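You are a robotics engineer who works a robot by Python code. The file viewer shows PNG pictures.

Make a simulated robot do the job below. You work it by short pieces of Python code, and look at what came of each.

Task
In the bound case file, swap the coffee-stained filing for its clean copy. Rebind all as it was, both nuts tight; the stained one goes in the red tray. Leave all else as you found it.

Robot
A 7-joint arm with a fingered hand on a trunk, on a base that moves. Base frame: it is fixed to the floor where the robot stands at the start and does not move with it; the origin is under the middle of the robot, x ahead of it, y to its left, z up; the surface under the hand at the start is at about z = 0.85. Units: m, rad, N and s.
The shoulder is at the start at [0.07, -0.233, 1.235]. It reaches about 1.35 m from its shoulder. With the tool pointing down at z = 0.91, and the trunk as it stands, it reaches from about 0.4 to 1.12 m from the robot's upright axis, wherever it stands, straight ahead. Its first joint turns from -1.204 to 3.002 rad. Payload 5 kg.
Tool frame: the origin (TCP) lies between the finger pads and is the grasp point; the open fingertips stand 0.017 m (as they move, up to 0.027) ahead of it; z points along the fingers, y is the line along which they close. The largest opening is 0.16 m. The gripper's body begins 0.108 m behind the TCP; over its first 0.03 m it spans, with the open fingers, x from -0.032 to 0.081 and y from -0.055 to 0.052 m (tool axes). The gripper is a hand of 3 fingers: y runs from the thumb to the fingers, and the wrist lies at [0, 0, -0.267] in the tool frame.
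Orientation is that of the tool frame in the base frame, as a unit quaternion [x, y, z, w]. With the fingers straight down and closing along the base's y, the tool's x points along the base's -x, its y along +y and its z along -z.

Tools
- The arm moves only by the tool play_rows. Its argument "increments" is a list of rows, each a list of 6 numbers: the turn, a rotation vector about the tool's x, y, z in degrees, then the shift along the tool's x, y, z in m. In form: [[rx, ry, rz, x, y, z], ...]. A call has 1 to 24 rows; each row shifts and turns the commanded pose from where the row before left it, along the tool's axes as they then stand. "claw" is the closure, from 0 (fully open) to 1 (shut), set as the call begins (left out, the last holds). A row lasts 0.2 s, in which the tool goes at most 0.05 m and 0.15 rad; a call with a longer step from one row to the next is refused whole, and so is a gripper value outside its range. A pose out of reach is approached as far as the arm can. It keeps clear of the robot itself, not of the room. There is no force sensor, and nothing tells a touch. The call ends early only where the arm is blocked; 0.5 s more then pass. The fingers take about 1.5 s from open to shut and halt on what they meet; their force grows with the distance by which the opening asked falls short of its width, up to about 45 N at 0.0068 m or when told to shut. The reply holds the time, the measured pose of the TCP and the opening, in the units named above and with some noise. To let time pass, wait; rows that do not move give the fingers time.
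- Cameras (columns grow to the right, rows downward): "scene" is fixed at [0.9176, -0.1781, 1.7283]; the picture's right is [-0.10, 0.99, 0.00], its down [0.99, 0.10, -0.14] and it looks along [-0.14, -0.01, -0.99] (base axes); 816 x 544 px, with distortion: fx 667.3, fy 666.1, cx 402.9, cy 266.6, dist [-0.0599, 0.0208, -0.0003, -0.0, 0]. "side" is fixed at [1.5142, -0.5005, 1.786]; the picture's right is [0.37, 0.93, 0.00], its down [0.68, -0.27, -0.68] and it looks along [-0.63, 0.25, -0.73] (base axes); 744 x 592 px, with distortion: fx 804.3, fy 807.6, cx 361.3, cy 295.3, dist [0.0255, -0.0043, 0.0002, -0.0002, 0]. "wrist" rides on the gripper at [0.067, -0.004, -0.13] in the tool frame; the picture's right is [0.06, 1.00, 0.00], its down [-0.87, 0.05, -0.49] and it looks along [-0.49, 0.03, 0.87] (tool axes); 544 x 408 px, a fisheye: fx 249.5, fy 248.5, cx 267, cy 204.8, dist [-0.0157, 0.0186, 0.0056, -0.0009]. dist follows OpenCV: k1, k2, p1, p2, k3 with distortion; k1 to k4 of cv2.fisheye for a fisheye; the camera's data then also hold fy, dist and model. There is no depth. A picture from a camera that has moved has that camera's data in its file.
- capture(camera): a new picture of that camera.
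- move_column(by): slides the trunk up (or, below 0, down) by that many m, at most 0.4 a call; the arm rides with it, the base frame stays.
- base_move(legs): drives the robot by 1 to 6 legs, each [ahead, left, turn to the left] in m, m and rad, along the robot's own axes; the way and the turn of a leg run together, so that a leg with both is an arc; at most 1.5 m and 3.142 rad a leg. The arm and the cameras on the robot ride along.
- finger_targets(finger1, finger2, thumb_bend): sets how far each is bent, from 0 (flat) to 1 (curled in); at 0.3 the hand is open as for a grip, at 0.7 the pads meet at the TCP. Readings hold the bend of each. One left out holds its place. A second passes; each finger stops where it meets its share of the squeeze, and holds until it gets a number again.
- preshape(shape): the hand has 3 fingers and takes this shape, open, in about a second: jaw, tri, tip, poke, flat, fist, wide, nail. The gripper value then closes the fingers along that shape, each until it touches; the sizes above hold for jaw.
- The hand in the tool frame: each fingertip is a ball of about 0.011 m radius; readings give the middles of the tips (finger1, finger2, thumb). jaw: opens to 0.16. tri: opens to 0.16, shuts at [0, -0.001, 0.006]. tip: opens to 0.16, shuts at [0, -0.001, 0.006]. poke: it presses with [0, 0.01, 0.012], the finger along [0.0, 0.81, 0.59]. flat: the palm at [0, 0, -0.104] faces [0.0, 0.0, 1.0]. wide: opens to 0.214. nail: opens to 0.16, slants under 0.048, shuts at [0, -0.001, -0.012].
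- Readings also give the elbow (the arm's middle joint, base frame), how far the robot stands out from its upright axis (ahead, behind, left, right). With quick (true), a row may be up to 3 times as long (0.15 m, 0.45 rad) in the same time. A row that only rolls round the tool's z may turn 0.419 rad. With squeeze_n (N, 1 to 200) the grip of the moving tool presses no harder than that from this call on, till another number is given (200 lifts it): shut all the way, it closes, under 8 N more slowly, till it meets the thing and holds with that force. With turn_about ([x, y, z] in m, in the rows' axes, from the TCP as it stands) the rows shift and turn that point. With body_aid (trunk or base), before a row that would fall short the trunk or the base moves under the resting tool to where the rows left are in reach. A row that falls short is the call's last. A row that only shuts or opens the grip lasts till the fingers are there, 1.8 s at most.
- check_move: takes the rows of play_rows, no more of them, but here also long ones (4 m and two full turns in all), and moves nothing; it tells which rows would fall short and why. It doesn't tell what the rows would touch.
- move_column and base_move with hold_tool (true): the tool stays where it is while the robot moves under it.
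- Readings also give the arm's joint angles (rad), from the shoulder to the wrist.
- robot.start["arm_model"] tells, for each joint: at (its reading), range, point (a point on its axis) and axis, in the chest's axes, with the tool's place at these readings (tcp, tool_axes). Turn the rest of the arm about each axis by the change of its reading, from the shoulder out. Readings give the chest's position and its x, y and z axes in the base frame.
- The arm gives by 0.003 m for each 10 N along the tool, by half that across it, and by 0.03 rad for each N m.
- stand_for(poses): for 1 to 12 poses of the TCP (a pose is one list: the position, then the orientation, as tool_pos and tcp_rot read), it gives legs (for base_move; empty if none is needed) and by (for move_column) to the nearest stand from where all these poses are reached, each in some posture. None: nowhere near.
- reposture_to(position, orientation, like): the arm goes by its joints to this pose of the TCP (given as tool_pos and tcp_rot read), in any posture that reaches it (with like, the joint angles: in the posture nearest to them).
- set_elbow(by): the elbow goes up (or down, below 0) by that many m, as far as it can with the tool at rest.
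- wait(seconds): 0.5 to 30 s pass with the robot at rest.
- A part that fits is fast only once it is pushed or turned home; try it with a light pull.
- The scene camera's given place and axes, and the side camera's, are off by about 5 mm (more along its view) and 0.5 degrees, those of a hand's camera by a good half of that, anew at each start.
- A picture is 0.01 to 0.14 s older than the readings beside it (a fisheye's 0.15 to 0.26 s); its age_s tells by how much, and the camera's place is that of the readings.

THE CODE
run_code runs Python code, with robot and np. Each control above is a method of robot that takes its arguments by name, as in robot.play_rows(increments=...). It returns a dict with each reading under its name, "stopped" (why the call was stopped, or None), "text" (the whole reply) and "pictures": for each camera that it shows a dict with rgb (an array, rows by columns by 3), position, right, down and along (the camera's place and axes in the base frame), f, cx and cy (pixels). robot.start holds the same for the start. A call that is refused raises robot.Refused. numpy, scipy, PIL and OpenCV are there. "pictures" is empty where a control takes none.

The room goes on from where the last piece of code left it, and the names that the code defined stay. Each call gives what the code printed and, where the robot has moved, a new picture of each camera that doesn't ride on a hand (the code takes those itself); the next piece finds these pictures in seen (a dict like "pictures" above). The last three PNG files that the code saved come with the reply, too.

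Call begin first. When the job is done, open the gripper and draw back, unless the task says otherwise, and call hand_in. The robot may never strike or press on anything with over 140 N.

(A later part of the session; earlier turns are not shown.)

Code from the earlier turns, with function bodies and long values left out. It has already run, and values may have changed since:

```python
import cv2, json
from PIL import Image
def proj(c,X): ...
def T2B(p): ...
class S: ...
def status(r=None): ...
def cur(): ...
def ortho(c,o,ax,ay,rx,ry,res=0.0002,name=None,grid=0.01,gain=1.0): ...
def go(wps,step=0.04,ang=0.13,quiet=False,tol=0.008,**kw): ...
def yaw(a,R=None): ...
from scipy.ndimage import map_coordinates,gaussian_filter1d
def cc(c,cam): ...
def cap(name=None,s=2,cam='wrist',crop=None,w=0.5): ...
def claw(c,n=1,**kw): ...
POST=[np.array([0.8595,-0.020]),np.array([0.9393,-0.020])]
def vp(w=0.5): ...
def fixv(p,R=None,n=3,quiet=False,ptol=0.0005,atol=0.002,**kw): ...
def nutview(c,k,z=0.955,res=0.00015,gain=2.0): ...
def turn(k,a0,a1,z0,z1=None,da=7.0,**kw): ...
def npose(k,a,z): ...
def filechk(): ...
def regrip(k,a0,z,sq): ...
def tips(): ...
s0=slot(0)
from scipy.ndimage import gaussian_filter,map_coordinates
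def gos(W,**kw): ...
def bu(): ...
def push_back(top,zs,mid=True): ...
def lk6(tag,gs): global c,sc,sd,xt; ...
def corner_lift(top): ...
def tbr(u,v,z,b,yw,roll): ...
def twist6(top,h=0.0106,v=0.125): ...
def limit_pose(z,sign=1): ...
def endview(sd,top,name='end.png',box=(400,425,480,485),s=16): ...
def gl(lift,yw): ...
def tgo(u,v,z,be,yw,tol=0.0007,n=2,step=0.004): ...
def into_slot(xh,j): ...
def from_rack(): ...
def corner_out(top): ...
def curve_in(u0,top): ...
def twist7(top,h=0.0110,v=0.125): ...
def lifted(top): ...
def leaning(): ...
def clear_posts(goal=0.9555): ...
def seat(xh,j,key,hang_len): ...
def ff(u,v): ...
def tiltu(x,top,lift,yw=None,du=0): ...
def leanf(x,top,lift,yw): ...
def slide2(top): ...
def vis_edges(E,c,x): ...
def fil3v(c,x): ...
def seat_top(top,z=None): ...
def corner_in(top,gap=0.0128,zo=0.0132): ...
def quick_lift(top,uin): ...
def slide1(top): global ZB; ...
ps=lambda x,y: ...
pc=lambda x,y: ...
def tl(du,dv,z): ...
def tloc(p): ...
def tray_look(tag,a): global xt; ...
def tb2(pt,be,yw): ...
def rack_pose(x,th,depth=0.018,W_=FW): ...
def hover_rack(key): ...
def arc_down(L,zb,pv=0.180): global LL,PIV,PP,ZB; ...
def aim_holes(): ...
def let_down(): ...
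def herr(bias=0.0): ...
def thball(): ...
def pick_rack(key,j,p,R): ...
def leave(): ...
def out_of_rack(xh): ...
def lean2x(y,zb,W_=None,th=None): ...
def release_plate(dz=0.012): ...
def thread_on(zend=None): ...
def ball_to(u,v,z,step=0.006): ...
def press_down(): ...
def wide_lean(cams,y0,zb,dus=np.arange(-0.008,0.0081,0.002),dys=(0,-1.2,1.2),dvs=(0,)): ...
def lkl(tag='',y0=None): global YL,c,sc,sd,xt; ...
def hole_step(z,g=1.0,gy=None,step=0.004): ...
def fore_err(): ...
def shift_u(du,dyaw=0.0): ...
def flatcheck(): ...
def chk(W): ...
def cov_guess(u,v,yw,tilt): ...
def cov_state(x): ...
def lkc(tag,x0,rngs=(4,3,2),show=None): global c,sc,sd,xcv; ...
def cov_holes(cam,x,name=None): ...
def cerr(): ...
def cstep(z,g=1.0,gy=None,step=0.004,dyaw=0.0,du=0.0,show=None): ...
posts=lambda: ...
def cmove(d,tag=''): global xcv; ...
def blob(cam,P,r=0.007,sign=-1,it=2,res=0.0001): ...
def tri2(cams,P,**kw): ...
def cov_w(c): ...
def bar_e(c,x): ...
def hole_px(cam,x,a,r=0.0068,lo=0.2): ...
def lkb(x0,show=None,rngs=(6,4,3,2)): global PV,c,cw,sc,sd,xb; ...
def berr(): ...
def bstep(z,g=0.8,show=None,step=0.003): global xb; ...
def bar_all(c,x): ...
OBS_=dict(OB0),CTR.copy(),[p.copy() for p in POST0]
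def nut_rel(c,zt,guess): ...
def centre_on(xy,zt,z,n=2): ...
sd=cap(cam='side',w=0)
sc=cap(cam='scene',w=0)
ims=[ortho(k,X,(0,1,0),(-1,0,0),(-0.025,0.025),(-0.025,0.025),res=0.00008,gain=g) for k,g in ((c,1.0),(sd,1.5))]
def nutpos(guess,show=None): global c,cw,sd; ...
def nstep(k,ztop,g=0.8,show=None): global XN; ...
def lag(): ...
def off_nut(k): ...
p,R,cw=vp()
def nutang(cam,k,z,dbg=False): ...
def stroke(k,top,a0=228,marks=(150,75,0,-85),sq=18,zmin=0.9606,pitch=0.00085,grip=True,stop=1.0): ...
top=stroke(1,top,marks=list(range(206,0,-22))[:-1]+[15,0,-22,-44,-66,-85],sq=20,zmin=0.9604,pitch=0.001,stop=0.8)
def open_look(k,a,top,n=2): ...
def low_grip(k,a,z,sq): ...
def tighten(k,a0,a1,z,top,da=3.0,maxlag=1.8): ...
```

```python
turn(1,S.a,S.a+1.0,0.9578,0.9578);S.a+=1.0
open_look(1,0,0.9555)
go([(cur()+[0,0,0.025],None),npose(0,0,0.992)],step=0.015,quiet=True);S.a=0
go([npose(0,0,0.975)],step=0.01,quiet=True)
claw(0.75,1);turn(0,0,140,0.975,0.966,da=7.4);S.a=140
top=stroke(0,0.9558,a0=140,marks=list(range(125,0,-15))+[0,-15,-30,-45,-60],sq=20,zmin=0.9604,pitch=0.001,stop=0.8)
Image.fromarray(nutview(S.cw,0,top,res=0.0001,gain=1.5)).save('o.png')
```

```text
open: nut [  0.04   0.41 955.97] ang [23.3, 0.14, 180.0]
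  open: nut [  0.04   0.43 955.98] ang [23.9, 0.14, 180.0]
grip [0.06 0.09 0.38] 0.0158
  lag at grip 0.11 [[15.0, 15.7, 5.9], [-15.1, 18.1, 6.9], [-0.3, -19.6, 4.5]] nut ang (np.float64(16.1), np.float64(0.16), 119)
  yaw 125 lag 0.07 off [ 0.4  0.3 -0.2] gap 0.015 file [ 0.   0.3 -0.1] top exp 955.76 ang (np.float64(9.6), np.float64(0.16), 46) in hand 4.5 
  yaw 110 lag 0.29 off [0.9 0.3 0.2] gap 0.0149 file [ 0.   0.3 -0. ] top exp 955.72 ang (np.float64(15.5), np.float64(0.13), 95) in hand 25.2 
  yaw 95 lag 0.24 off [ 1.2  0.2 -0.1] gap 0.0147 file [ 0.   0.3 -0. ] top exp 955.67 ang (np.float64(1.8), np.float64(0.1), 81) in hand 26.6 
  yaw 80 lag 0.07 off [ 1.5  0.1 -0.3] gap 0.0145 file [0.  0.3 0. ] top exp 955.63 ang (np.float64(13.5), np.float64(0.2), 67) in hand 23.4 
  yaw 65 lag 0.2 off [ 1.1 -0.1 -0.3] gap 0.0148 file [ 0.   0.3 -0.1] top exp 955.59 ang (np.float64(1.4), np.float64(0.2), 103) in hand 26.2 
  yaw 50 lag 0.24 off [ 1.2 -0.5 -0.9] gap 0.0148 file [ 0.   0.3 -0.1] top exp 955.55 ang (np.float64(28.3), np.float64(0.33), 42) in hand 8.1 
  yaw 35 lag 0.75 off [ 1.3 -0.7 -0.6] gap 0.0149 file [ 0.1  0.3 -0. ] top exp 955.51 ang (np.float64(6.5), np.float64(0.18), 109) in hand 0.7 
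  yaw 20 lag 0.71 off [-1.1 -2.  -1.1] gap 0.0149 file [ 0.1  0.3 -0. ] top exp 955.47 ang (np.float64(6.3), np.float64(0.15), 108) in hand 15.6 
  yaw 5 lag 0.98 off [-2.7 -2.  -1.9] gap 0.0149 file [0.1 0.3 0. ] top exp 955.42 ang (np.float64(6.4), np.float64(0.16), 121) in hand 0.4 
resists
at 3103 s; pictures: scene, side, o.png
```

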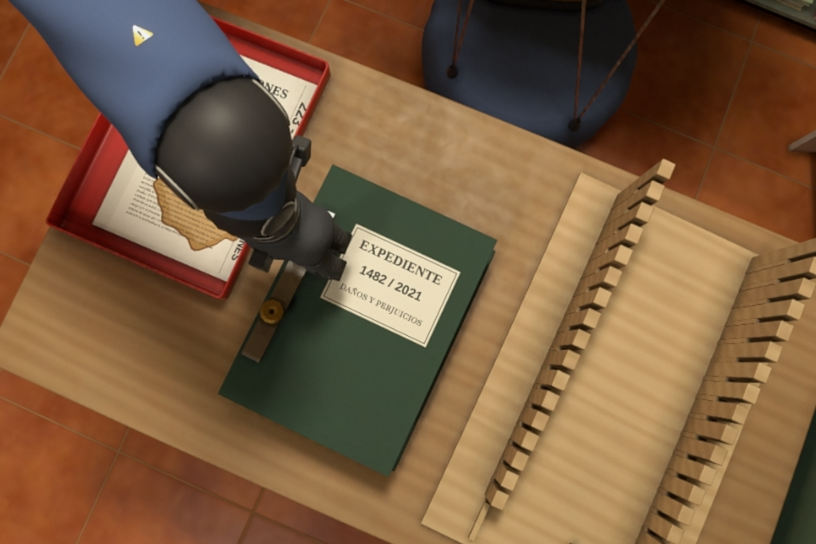

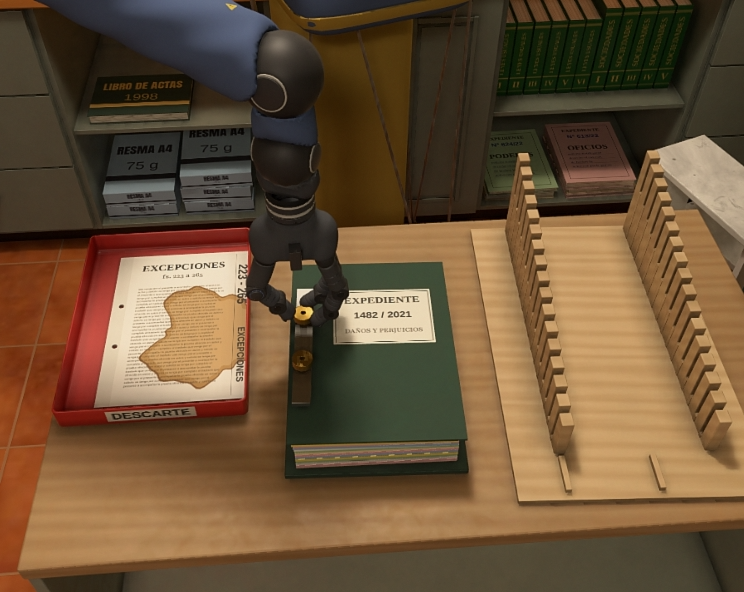

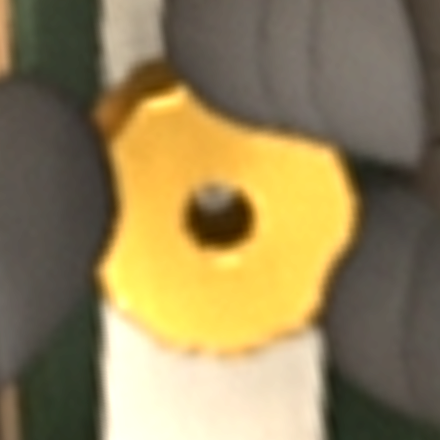

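```python
open_look(0,10,0.9552);low_grip(0,10,0.9575,40)
tighten(0,10,-12,0.9575,0.9552,maxlag=2.6)
Image.fromarray(nutview(S.cw,0,0.9552,res=0.0001,gain=1.3)).save('o.png')
```

```text
open: nut [  0.36   0.08 955.73] ang [8.7, 0.09, 168.0]
  open: nut [  0.31   0.07 955.68] ang [8.2, 0.11, 173.0]
  grip [-0.01 -0.44  0.23] 0.018 [[14.2, 18.4, 6.4], [-15.4, 16.8, 4.5], [-0.2, -18.0, 4.1]] file [0.1 0.3 0.3]
  start lag -0.72 ang [7.4, 0.18, 125.0]
  yaw 7.0 lag 0.49 off [ 0.8 -0.8 -0.8] gap 0.0178 file [0.1 0.3 0.2] ang [5.0, 0.14, 131.0] [[15.6, 18.2, 5.7], [-15.4, 16.8, 4.5], [-0.2, -18.0, 4.1]]
  yaw 4.0 lag 0.83 off [ 0.9 -1.1 -1. ] gap 0.0175 file [0.1 0.3 0.1] ang [7.1, 0.12, 116.0] [[15.4, 16.9, 4.6], [-15.4, 16.8, 4.5], [-0.2, -18.0, 4.1]]
  yaw 1.0 lag 1.08 off [ 0.4 -0.3 -1. ] gap 0.0177 file [ 0.1  0.3 -0. ] ang [6.4, 0.12, 110.0] [[15.2, 15.9, 5.4], [-15.4, 16.8, 4.5], [-0.2, -18.0, 4.1]]
  yaw -2.0 lag 1.48 off [ 0.2  0.3 -0.6] gap 0.0175 file [ 0.1  0.3 -0.1] ang [6.4, 0.11, 113.0] [[15.2, 15.9, 5.4], [-14.6, 17.9, 5.7], [-0.2, -18.0, 4.1]]
  yaw -5.0 lag 1.74 off [-0.1 -1.1 -0.3] gap 0.0169 file [ 0.1  0.3 -0.2] ang [7.4, 0.16, 113.0] [[15.2, 15.9, 5.4], [-14.6, 19.1, 6.3], [-0.2, -18.0, 4.1]]
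  yaw -8.0 lag 2.03 off [-0.6  0.2 -0.1] gap 0.0169 file [ 0.1  0.3 -0.4] ang [6.4, 0.15, 121.0] [[15.6, 15.4, 5.1], [-14.6, 19.1, 6.3], [-0.2, -18.0, 4.1]]
  yaw -11.0 lag 2.56 off [-0.8 -1.2 -0.2] gap 0.0168 file [ 0.1  0.3 -0.4] ang [7.0, 0.13, 132.0] [[15.2, 14.3, 5.2], [-15.2, 19.3, 7.6], [-0.2, -18.0, 4.1]]
  yaw -12 lag 2.61 off [-1.  -1.3 -0.2] gap 0.017 file [ 0.1  0.3 -0.4] ang [5.6, 0.13, 131.0] [[15.2, 14.3, 5.2], [-14.5, 20.9, 6.4], [-0.2, -18.0, 4.1]]
  stop
at 3126 s; pictures: scene, side, o.png
```

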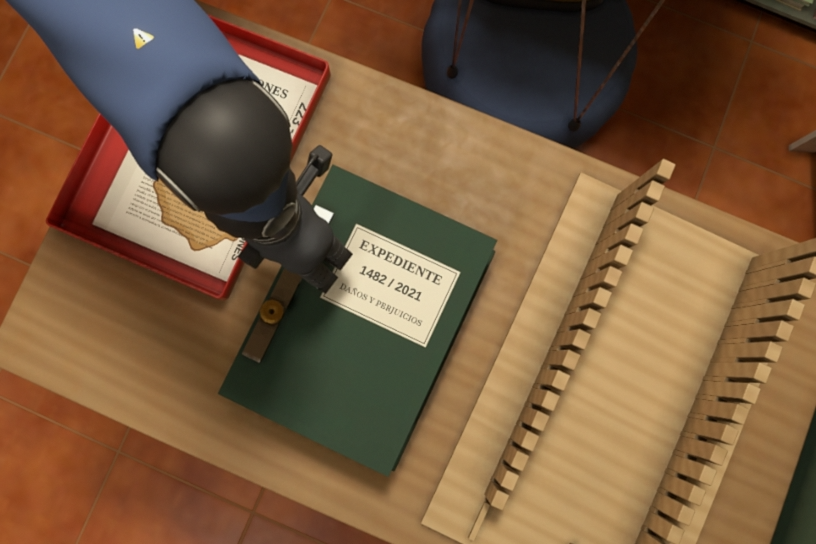

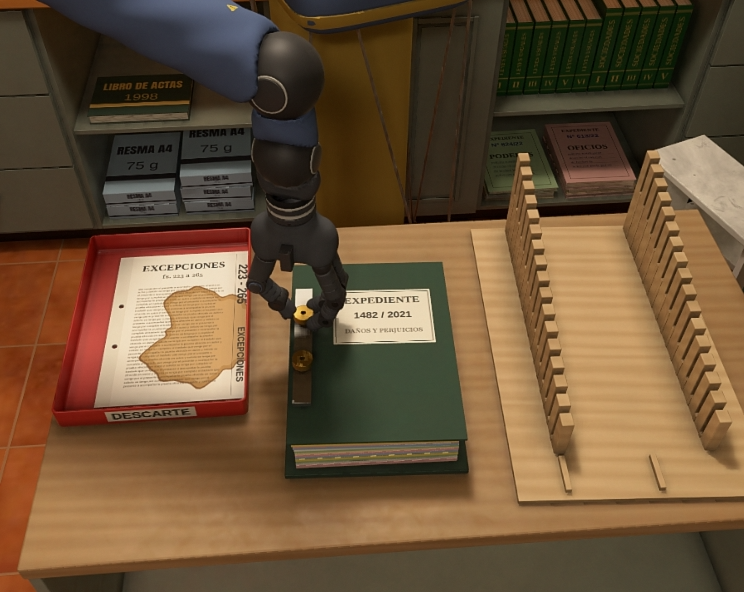

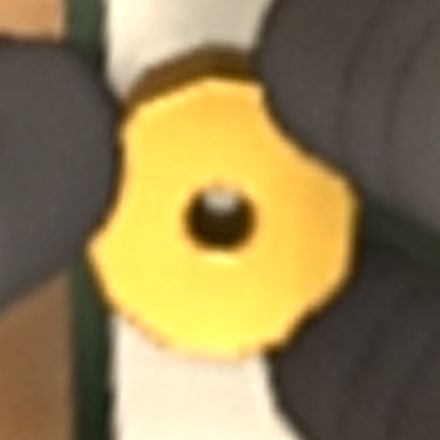

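```python
open_look(0,0,0.9552)
go([(cur()+[0,0,0.025],None),npose(1,0,0.992)],step=0.015,quiet=True);S.a=0
go([npose(1,0,0.968)],step=0.01,quiet=True)
open_look(1,10,0.9555);low_grip(1,10,0.9575,40)
tighten(1,10,-12,0.9575,0.9555,maxlag=2.6)
open_look(1,0,0.9555)
```

```text
open: nut [  0.15   0.81 955.65] ang [7.0, 0.13, 180.0]
  open: nut [  0.18   0.8  955.68] ang [6.8, 0.13, 180.0]
  open: nut [  0.5    0.12 956.29] ang [23.3, 0.13, 172.0]
  open: nut [  0.5    0.15 956.31] ang [23.1, 0.14, 173.0]
  grip [-0.01 -1.21 -0.24] 0.0167 [[15.2, 19.9, 6.9], [-14.9, 19.3, 4.7], [-0.4, -16.4, 3.9]] file [ 0.1  0.3 -0.4]
  start lag -0.99 ang [23.0, 0.15, 134.0]
  yaw 7.0 lag 0.2 off [ 0.8 -1.8  0.4] gap 0.0159 file [ 0.1  0.3 -0.4] ang [24.1, 0.14, 134.0] [[16.3, 18.9, 7.3], [-14.9, 19.3, 4.7], [-0.4, -16.4, 3.9]]
  yaw 4.0 lag 0.38 off [ 0.9 -1.8 -0.1] gap 0.0157 file [ 0.1  0.3 -0.4] ang [22.7, 0.17, 133.0] [[14.7, 17.2, 5.7], [-15.5, 17.5, 5.8], [-0.4, -16.4, 3.9]]
  yaw 1.0 lag 0.84 off [ 1.  -0.7 -1.5] gap 0.0157 file [ 0.1  0.3 -0.4] ang [21.9, 0.17, 119.0] [[15.8, 16.6, 5.8], [-14.7, 19.3, 5.2], [-0.4, -16.4, 3.9]]
  yaw -2.0 lag 0.93 off [ 0.4 -1.7 -1.3] gap 0.0157 file [ 0.1  0.3 -0.4] ang [22.2, 0.2, 118.0] [[15.8, 16.6, 5.8], [-14.7, 19.3, 5.2], [-0.4, -16.4, 3.9]]
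  yaw -5.0 lag 1.63 off [ 0.7 -0.6 -1.3] gap 0.0158 file [ 0.1  0.3 -0.6] ang [22.3, 0.17, 118.0] [[15.0, 16.2, 6.2], [-14.7, 19.3, 5.2], [-0.4, -16.4, 3.9]]
  yaw -8.0 lag 1.95 off [-0.2 -1.7 -0.6] gap 0.0162 file [ 0.1  0.3 -0.9] ang [22.3, 0.15, 127.0] [[15.0, 16.2, 6.2], [-14.7, 19.8, 6.0], [-0.4, -16.4, 3.9]]
  yaw -11.0 lag 2.19 off [-0.7 -1.8 -0.4] gap 0.0163 file [ 0.1  0.3 -1. ] ang [20.1, 0.13, 135.0] [[15.0, 16.2, 6.2], [-15.5, 21.0, 5.7], [-0.4, -16.4, 3.9]]
  yaw -12 lag 2.08 off [-0.7 -1.9 -0.5] gap 0.0162 file [ 0.2  0.3 -1.2] ang [22.0, 0.14, 143.0] [[15.0, 16.2, 6.2], [-15.5, 21.0, 5.7], [0.2, -17.1, 3.5]]
  open: nut [ -0.02   0.45 955.85] ang [24.3, 0.14, 180.0]
  open: nut [ -0.     0.45 955.85] ang [24.1, 0.14, 180.0]
at 3163 s; pictures: scene, side
```

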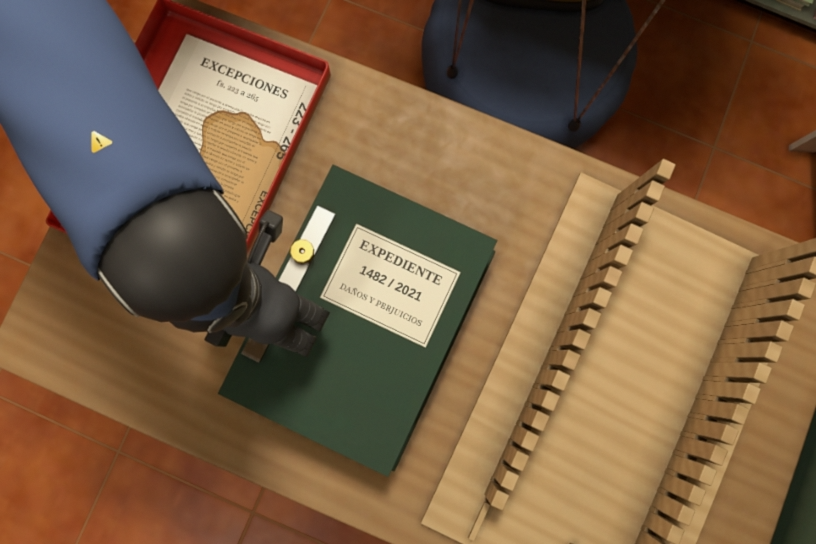

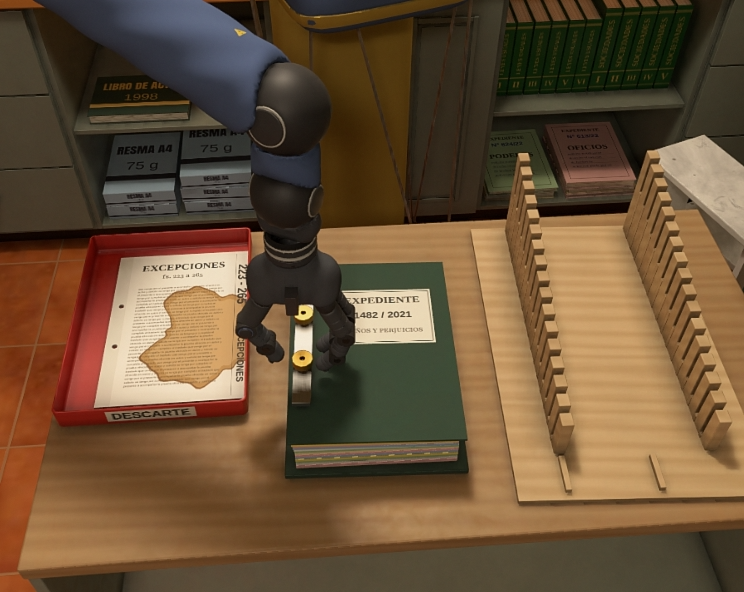

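```python
go([(cur()+[0,0,0.05],None)],step=0.015,quiet=True)
gos([(np.array([0.90,-0.15,1.08]),yaw(0)),(np.array([0.72,-0.36,1.10]),yaw(0))],step=0.035,quiet=True)
sd=cap(cam='side');sc=cap(cam='scene',w=0)
s0=cc(robot.start['pictures']['scene'],'scene');d0=cc(robot.start['pictures']['side'],'side')
for nm,cams,PS in (('start',[s0,d0],OBS_[2]),('now',[sc,sd],POST)):
    for k in (0,1):
        try:
            X,r=tri2(cams,np.r_[PS[k],0.955],r=0.007);print(nm,k,np.round(X*1000,2),r)
        except Exception as e: print(nm,k,e)
Image.fromarray(np.vstack([np.hstack([s0['rgb'],sc['rgb']]),np.hstack([cv2.resize(d0['rgb'],(816,649)),cv2.resize(sd['rgb'],(816,649))])])).save('cmp.png')
ims=[ortho(k,np.r_[(P[0]+P[1])/2,0.955],(1,0,0),(0,1,0),(-0.07,0.08),(-0.025,0.025),res=0.00012,gain=1.1) for k,P in ((d0,OBS_[2]),(sd,POST))]
Image.fromarray(np.vstack(ims)).save('o.png')
```

```text
would fall short: row 2 (row 2: joint 3, 5 at its end (1 is at the shoulder); short by 0.145 m and 0.0 rad; another posture of the arm reaches the last pose; with body_aid the robot looks for a place from which the rows are in reach)
fingertips at the last pose, as now bent (base frame): [[0.539, -0.558, 1.096], [0.567, -0.568, 1.096], [0.53, -0.622, 1.098]]
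Traceback (most recent call last):
  File "code308", line 2, in <module>
    gos([(np.array([0.90,-0.15,1.08]),yaw(0)),(np.array([0.72,-0.36,1.10]),yaw(0))],step=0.035,quiet=True)
    ~~~^^^^^^^^^^^^^^^^^^^^^^^^^^^^^^^^^^^^^^^^^^^^^^^^^^^^^^^^^^^^^^^^^^^^^^^^^^^^^^^^^^^^^^^^^^^^^^^^^^^
  File "code106", line 4, in gos
    if 'every row is in reach' not in r['text']: print(r['text']);raise RuntimeError('not in reach')
                                                                  ^^^^^^^^^^^^^^^^^^^^^^^^^^^^^^^^^^
RuntimeError: not in reach
at 3164 s; pictures: scene, side
```

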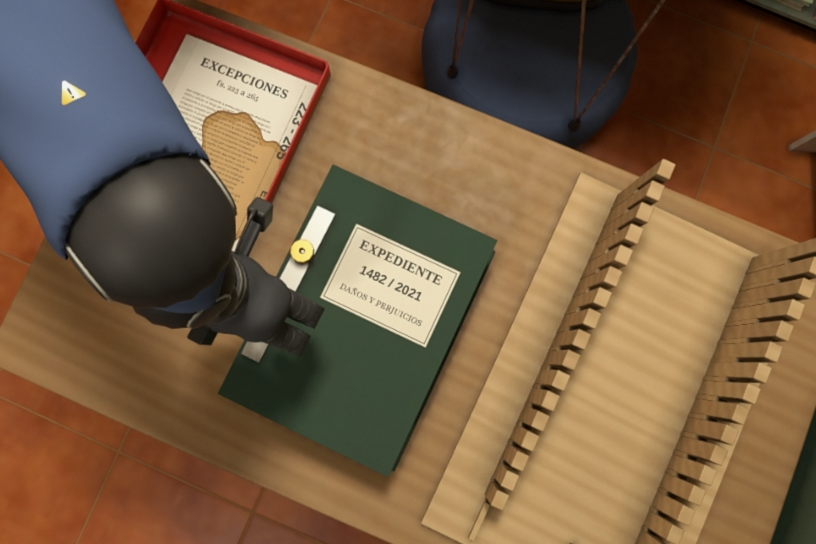

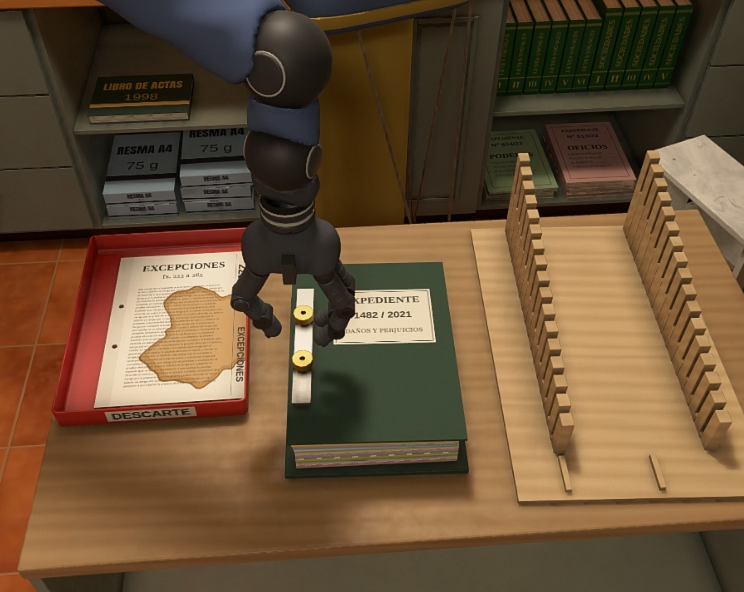

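```python
gos([(np.array([0.96,-0.12,1.05]),yaw(0)),(np.array([1.05,-0.30,1.05]),yaw(0))],step=0.035,quiet=True)
sd=cap(cam='side');sc=cap(cam='scene',w=0)
s0=cc(robot.start['pictures']['scene'],'scene');d0=cc(robot.start['pictures']['side'],'side')
for nm,cams,PS in (('start',[s0,d0],OBS_[2]),('now',[sc,sd],POST)):
    for k in (0,1):
        try:
            X,r=tri2(cams,np.r_[PS[k],0.955],r=0.007);print(nm,k,np.round(X*1000,2),r)
        except Exception as e: print(nm,k,e)
Image.fromarray(np.vstack([np.hstack([s0['rgb'],sc['rgb']]),np.hstack([cv2.resize(d0['rgb'],(816,649)),cv2.resize(sd['rgb'],(816,649))])])).save('cmp.png')
ims=[ortho(k,np.r_[(P[0]+P[1])/2,0.955],(1,0,0),(0,1,0),(-0.07,0.08),(-0.025,0.025),res=0.00012,gain=1.1) for k,P in ((d0,OBS_[2]),(sd,POST))]
Image.fromarray(np.vstack(ims)).save('o.png')
```

```text
start 0 [859.91 -20.28 955.56] [array([-0.1, -0.1]), array([0.1, 0.1])]
start 1 [939.44 -20.74 956.17] [array([0.4, 0.3]), array([-0.4, -0. ])]
now 0 [852.96  -0.37 955.64] [array([0.3, 0.2]), array([-0.4, -0. ])]
now 1 [933.2    1.46 956.21] [array([0.3, 0.2]), array([-0.4, -0. ])]
at 3167 s; pictures: scene, side, cmp.png, o.png
```

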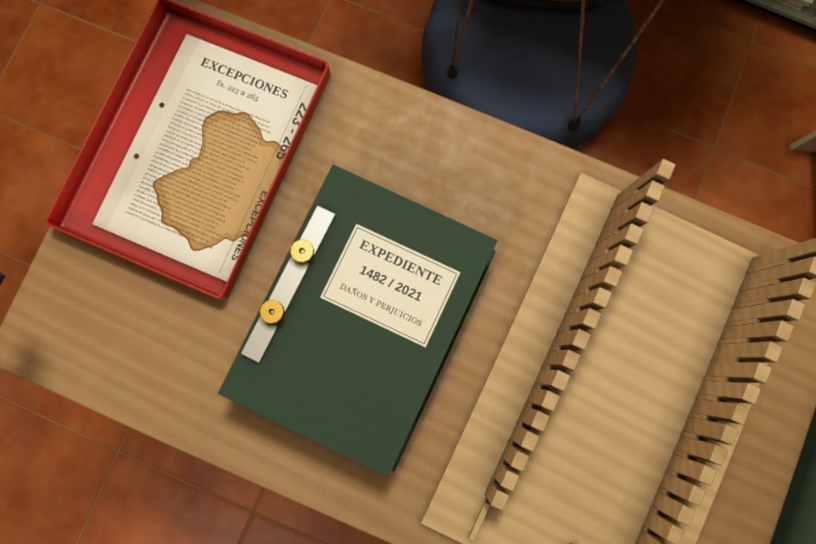

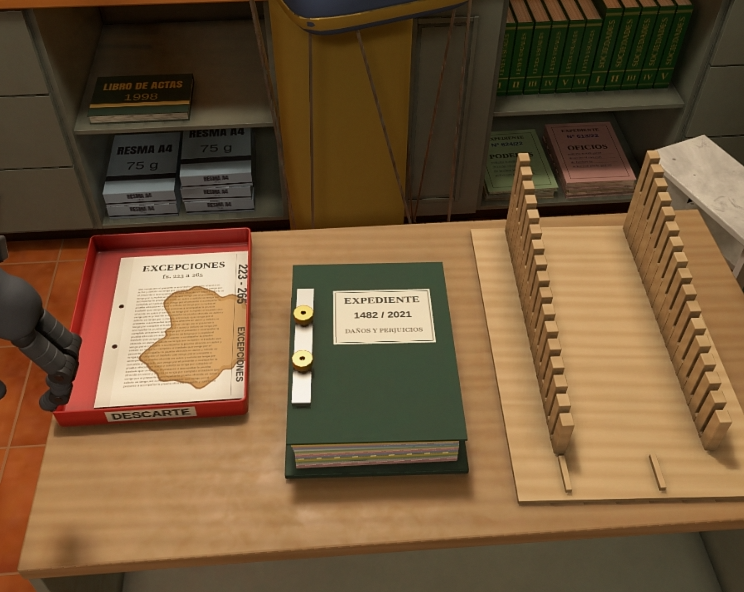

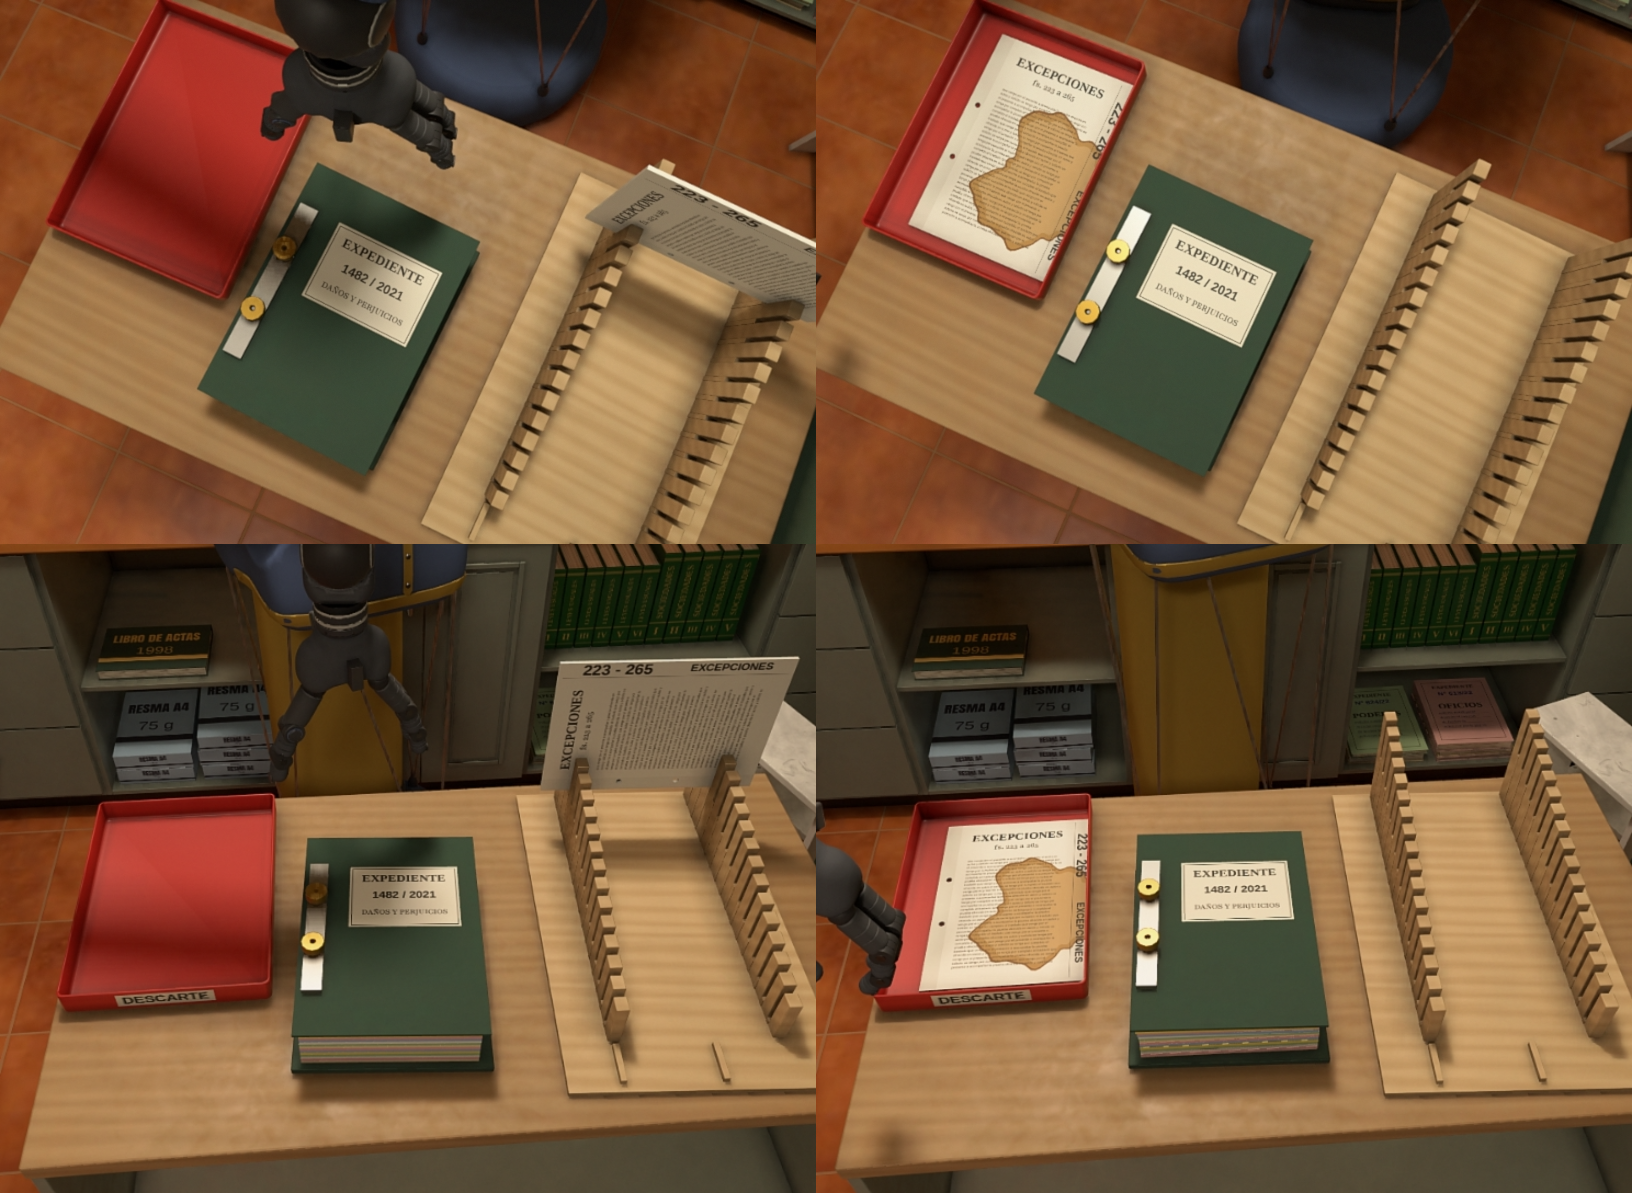

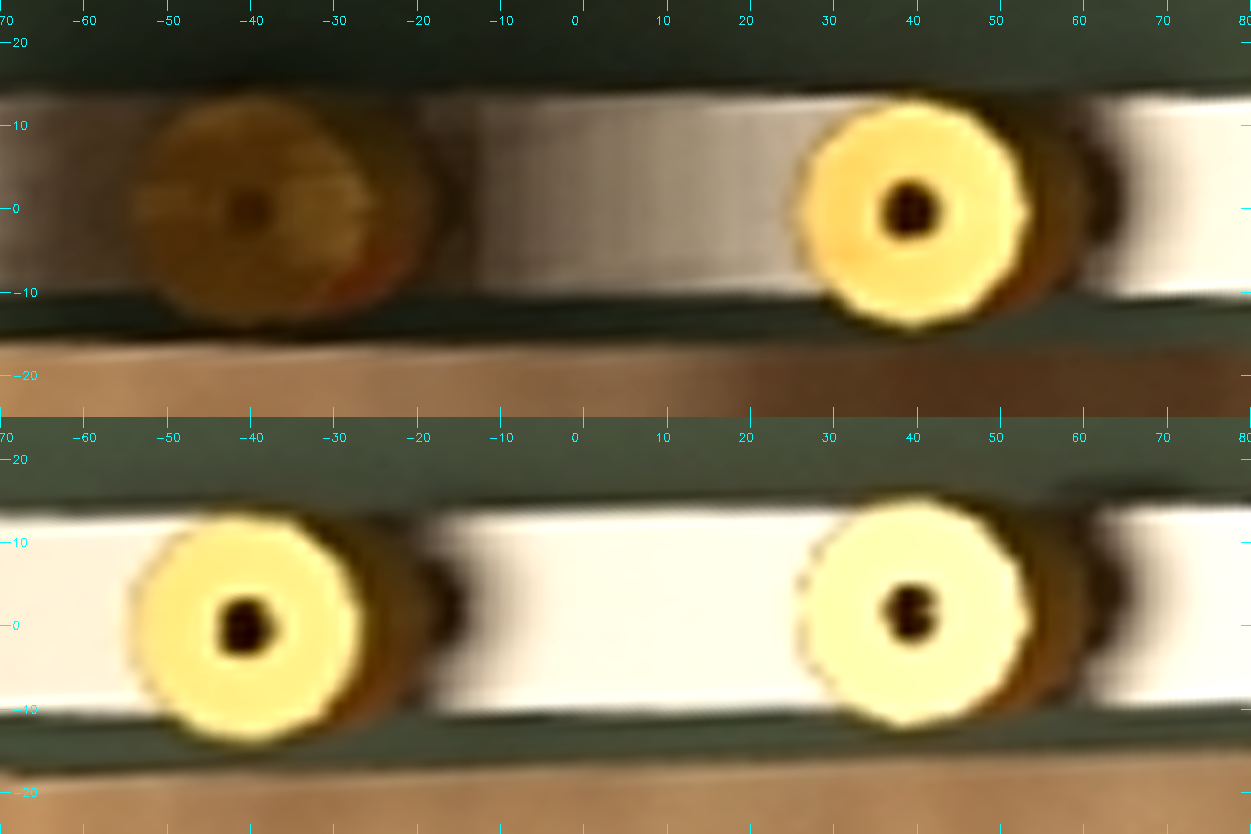

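```python
S.last=robot.preshape(shape='jaw');claw(0.0,2,squeeze_n=200)
gos([(np.array([1.03,-0.36,1.15]),yaw(0))],step=0.03,quiet=True)
S.last=robot.wait(seconds=3);sd=cap(cam='side');sc=cap(cam='scene',w=0);status();print(filechk())
ims=[]
for k,P,yw in ((d0,(OBS_[2][0]+OBS_[2][1])/2,-0.0045),(sd,(POST[0]+POST[1])/2,0.0215)):
    a=np.array([np.cos(yw),np.sin(yw),0]);b=np.array([-a[1],a[0],0])
    ims.append(ortho(k,np.r_[P,0.0]+0.1485*a,b,(0,0,1),(-0.03,0.21),(0.845,0.945),res=0.0002,gain=1.5))
Image.fromarray(np.vstack(ims)).save('o.png')
for k,nm in ((sc,'scene'),(sd,'side')):
    for k2 in (0,1): print(nm,k2,np.round(blob(k,np.r_[POST[k2],0.9557])*1000,1))
```

```text
t 3174.4 T [ 1.0273 -0.3563  1.1529] err mm [-2.7  3.7  2.9] deg [-0.13  0.09 -0.02] gap 0.1589 q [2.283, 1.035, -2.442, 1.215, -1.478, 0.391, 0.41] stop None
[ 0.1452  0.3138 -1.3597]
scene 0 [852.9  -0.8 955.7]
scene 1 [933.2   0.9 955.7]
side 0 [853.    0.2 955.7]
side 1 [932.8   1.9 955.7]
at 3174 s; pictures: scene, side, o.png
```

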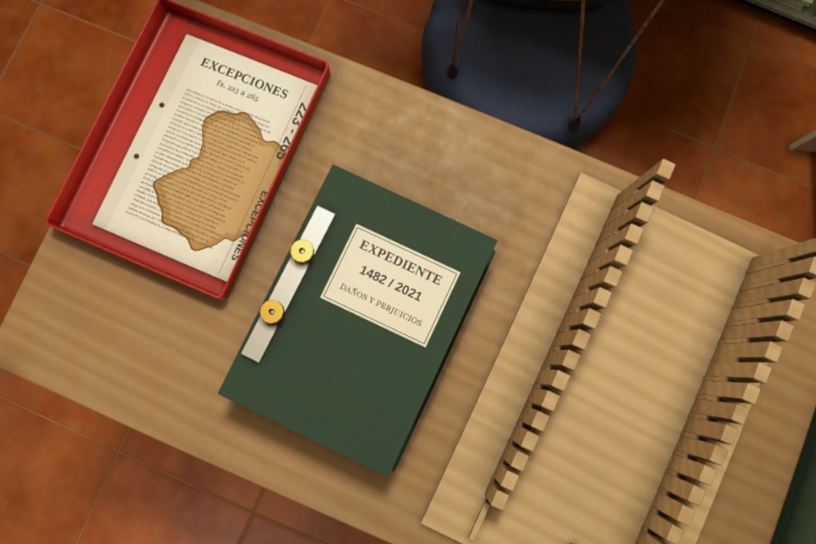

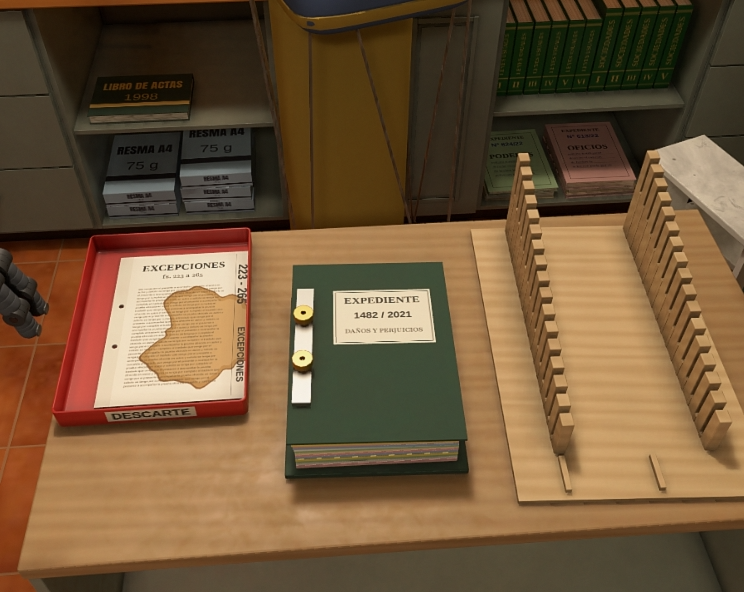

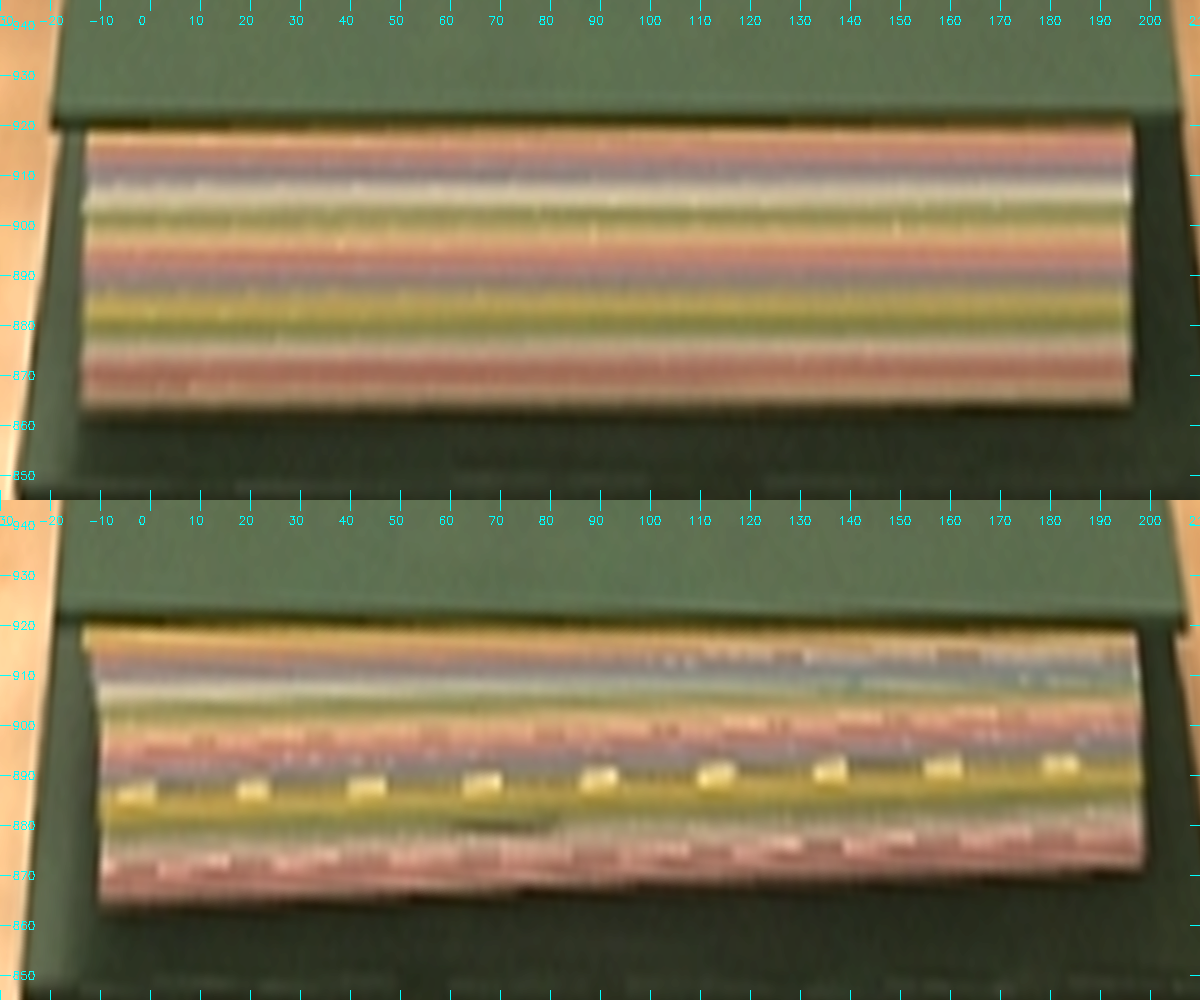

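Request:
hand_in()

```text
Handed in.
```

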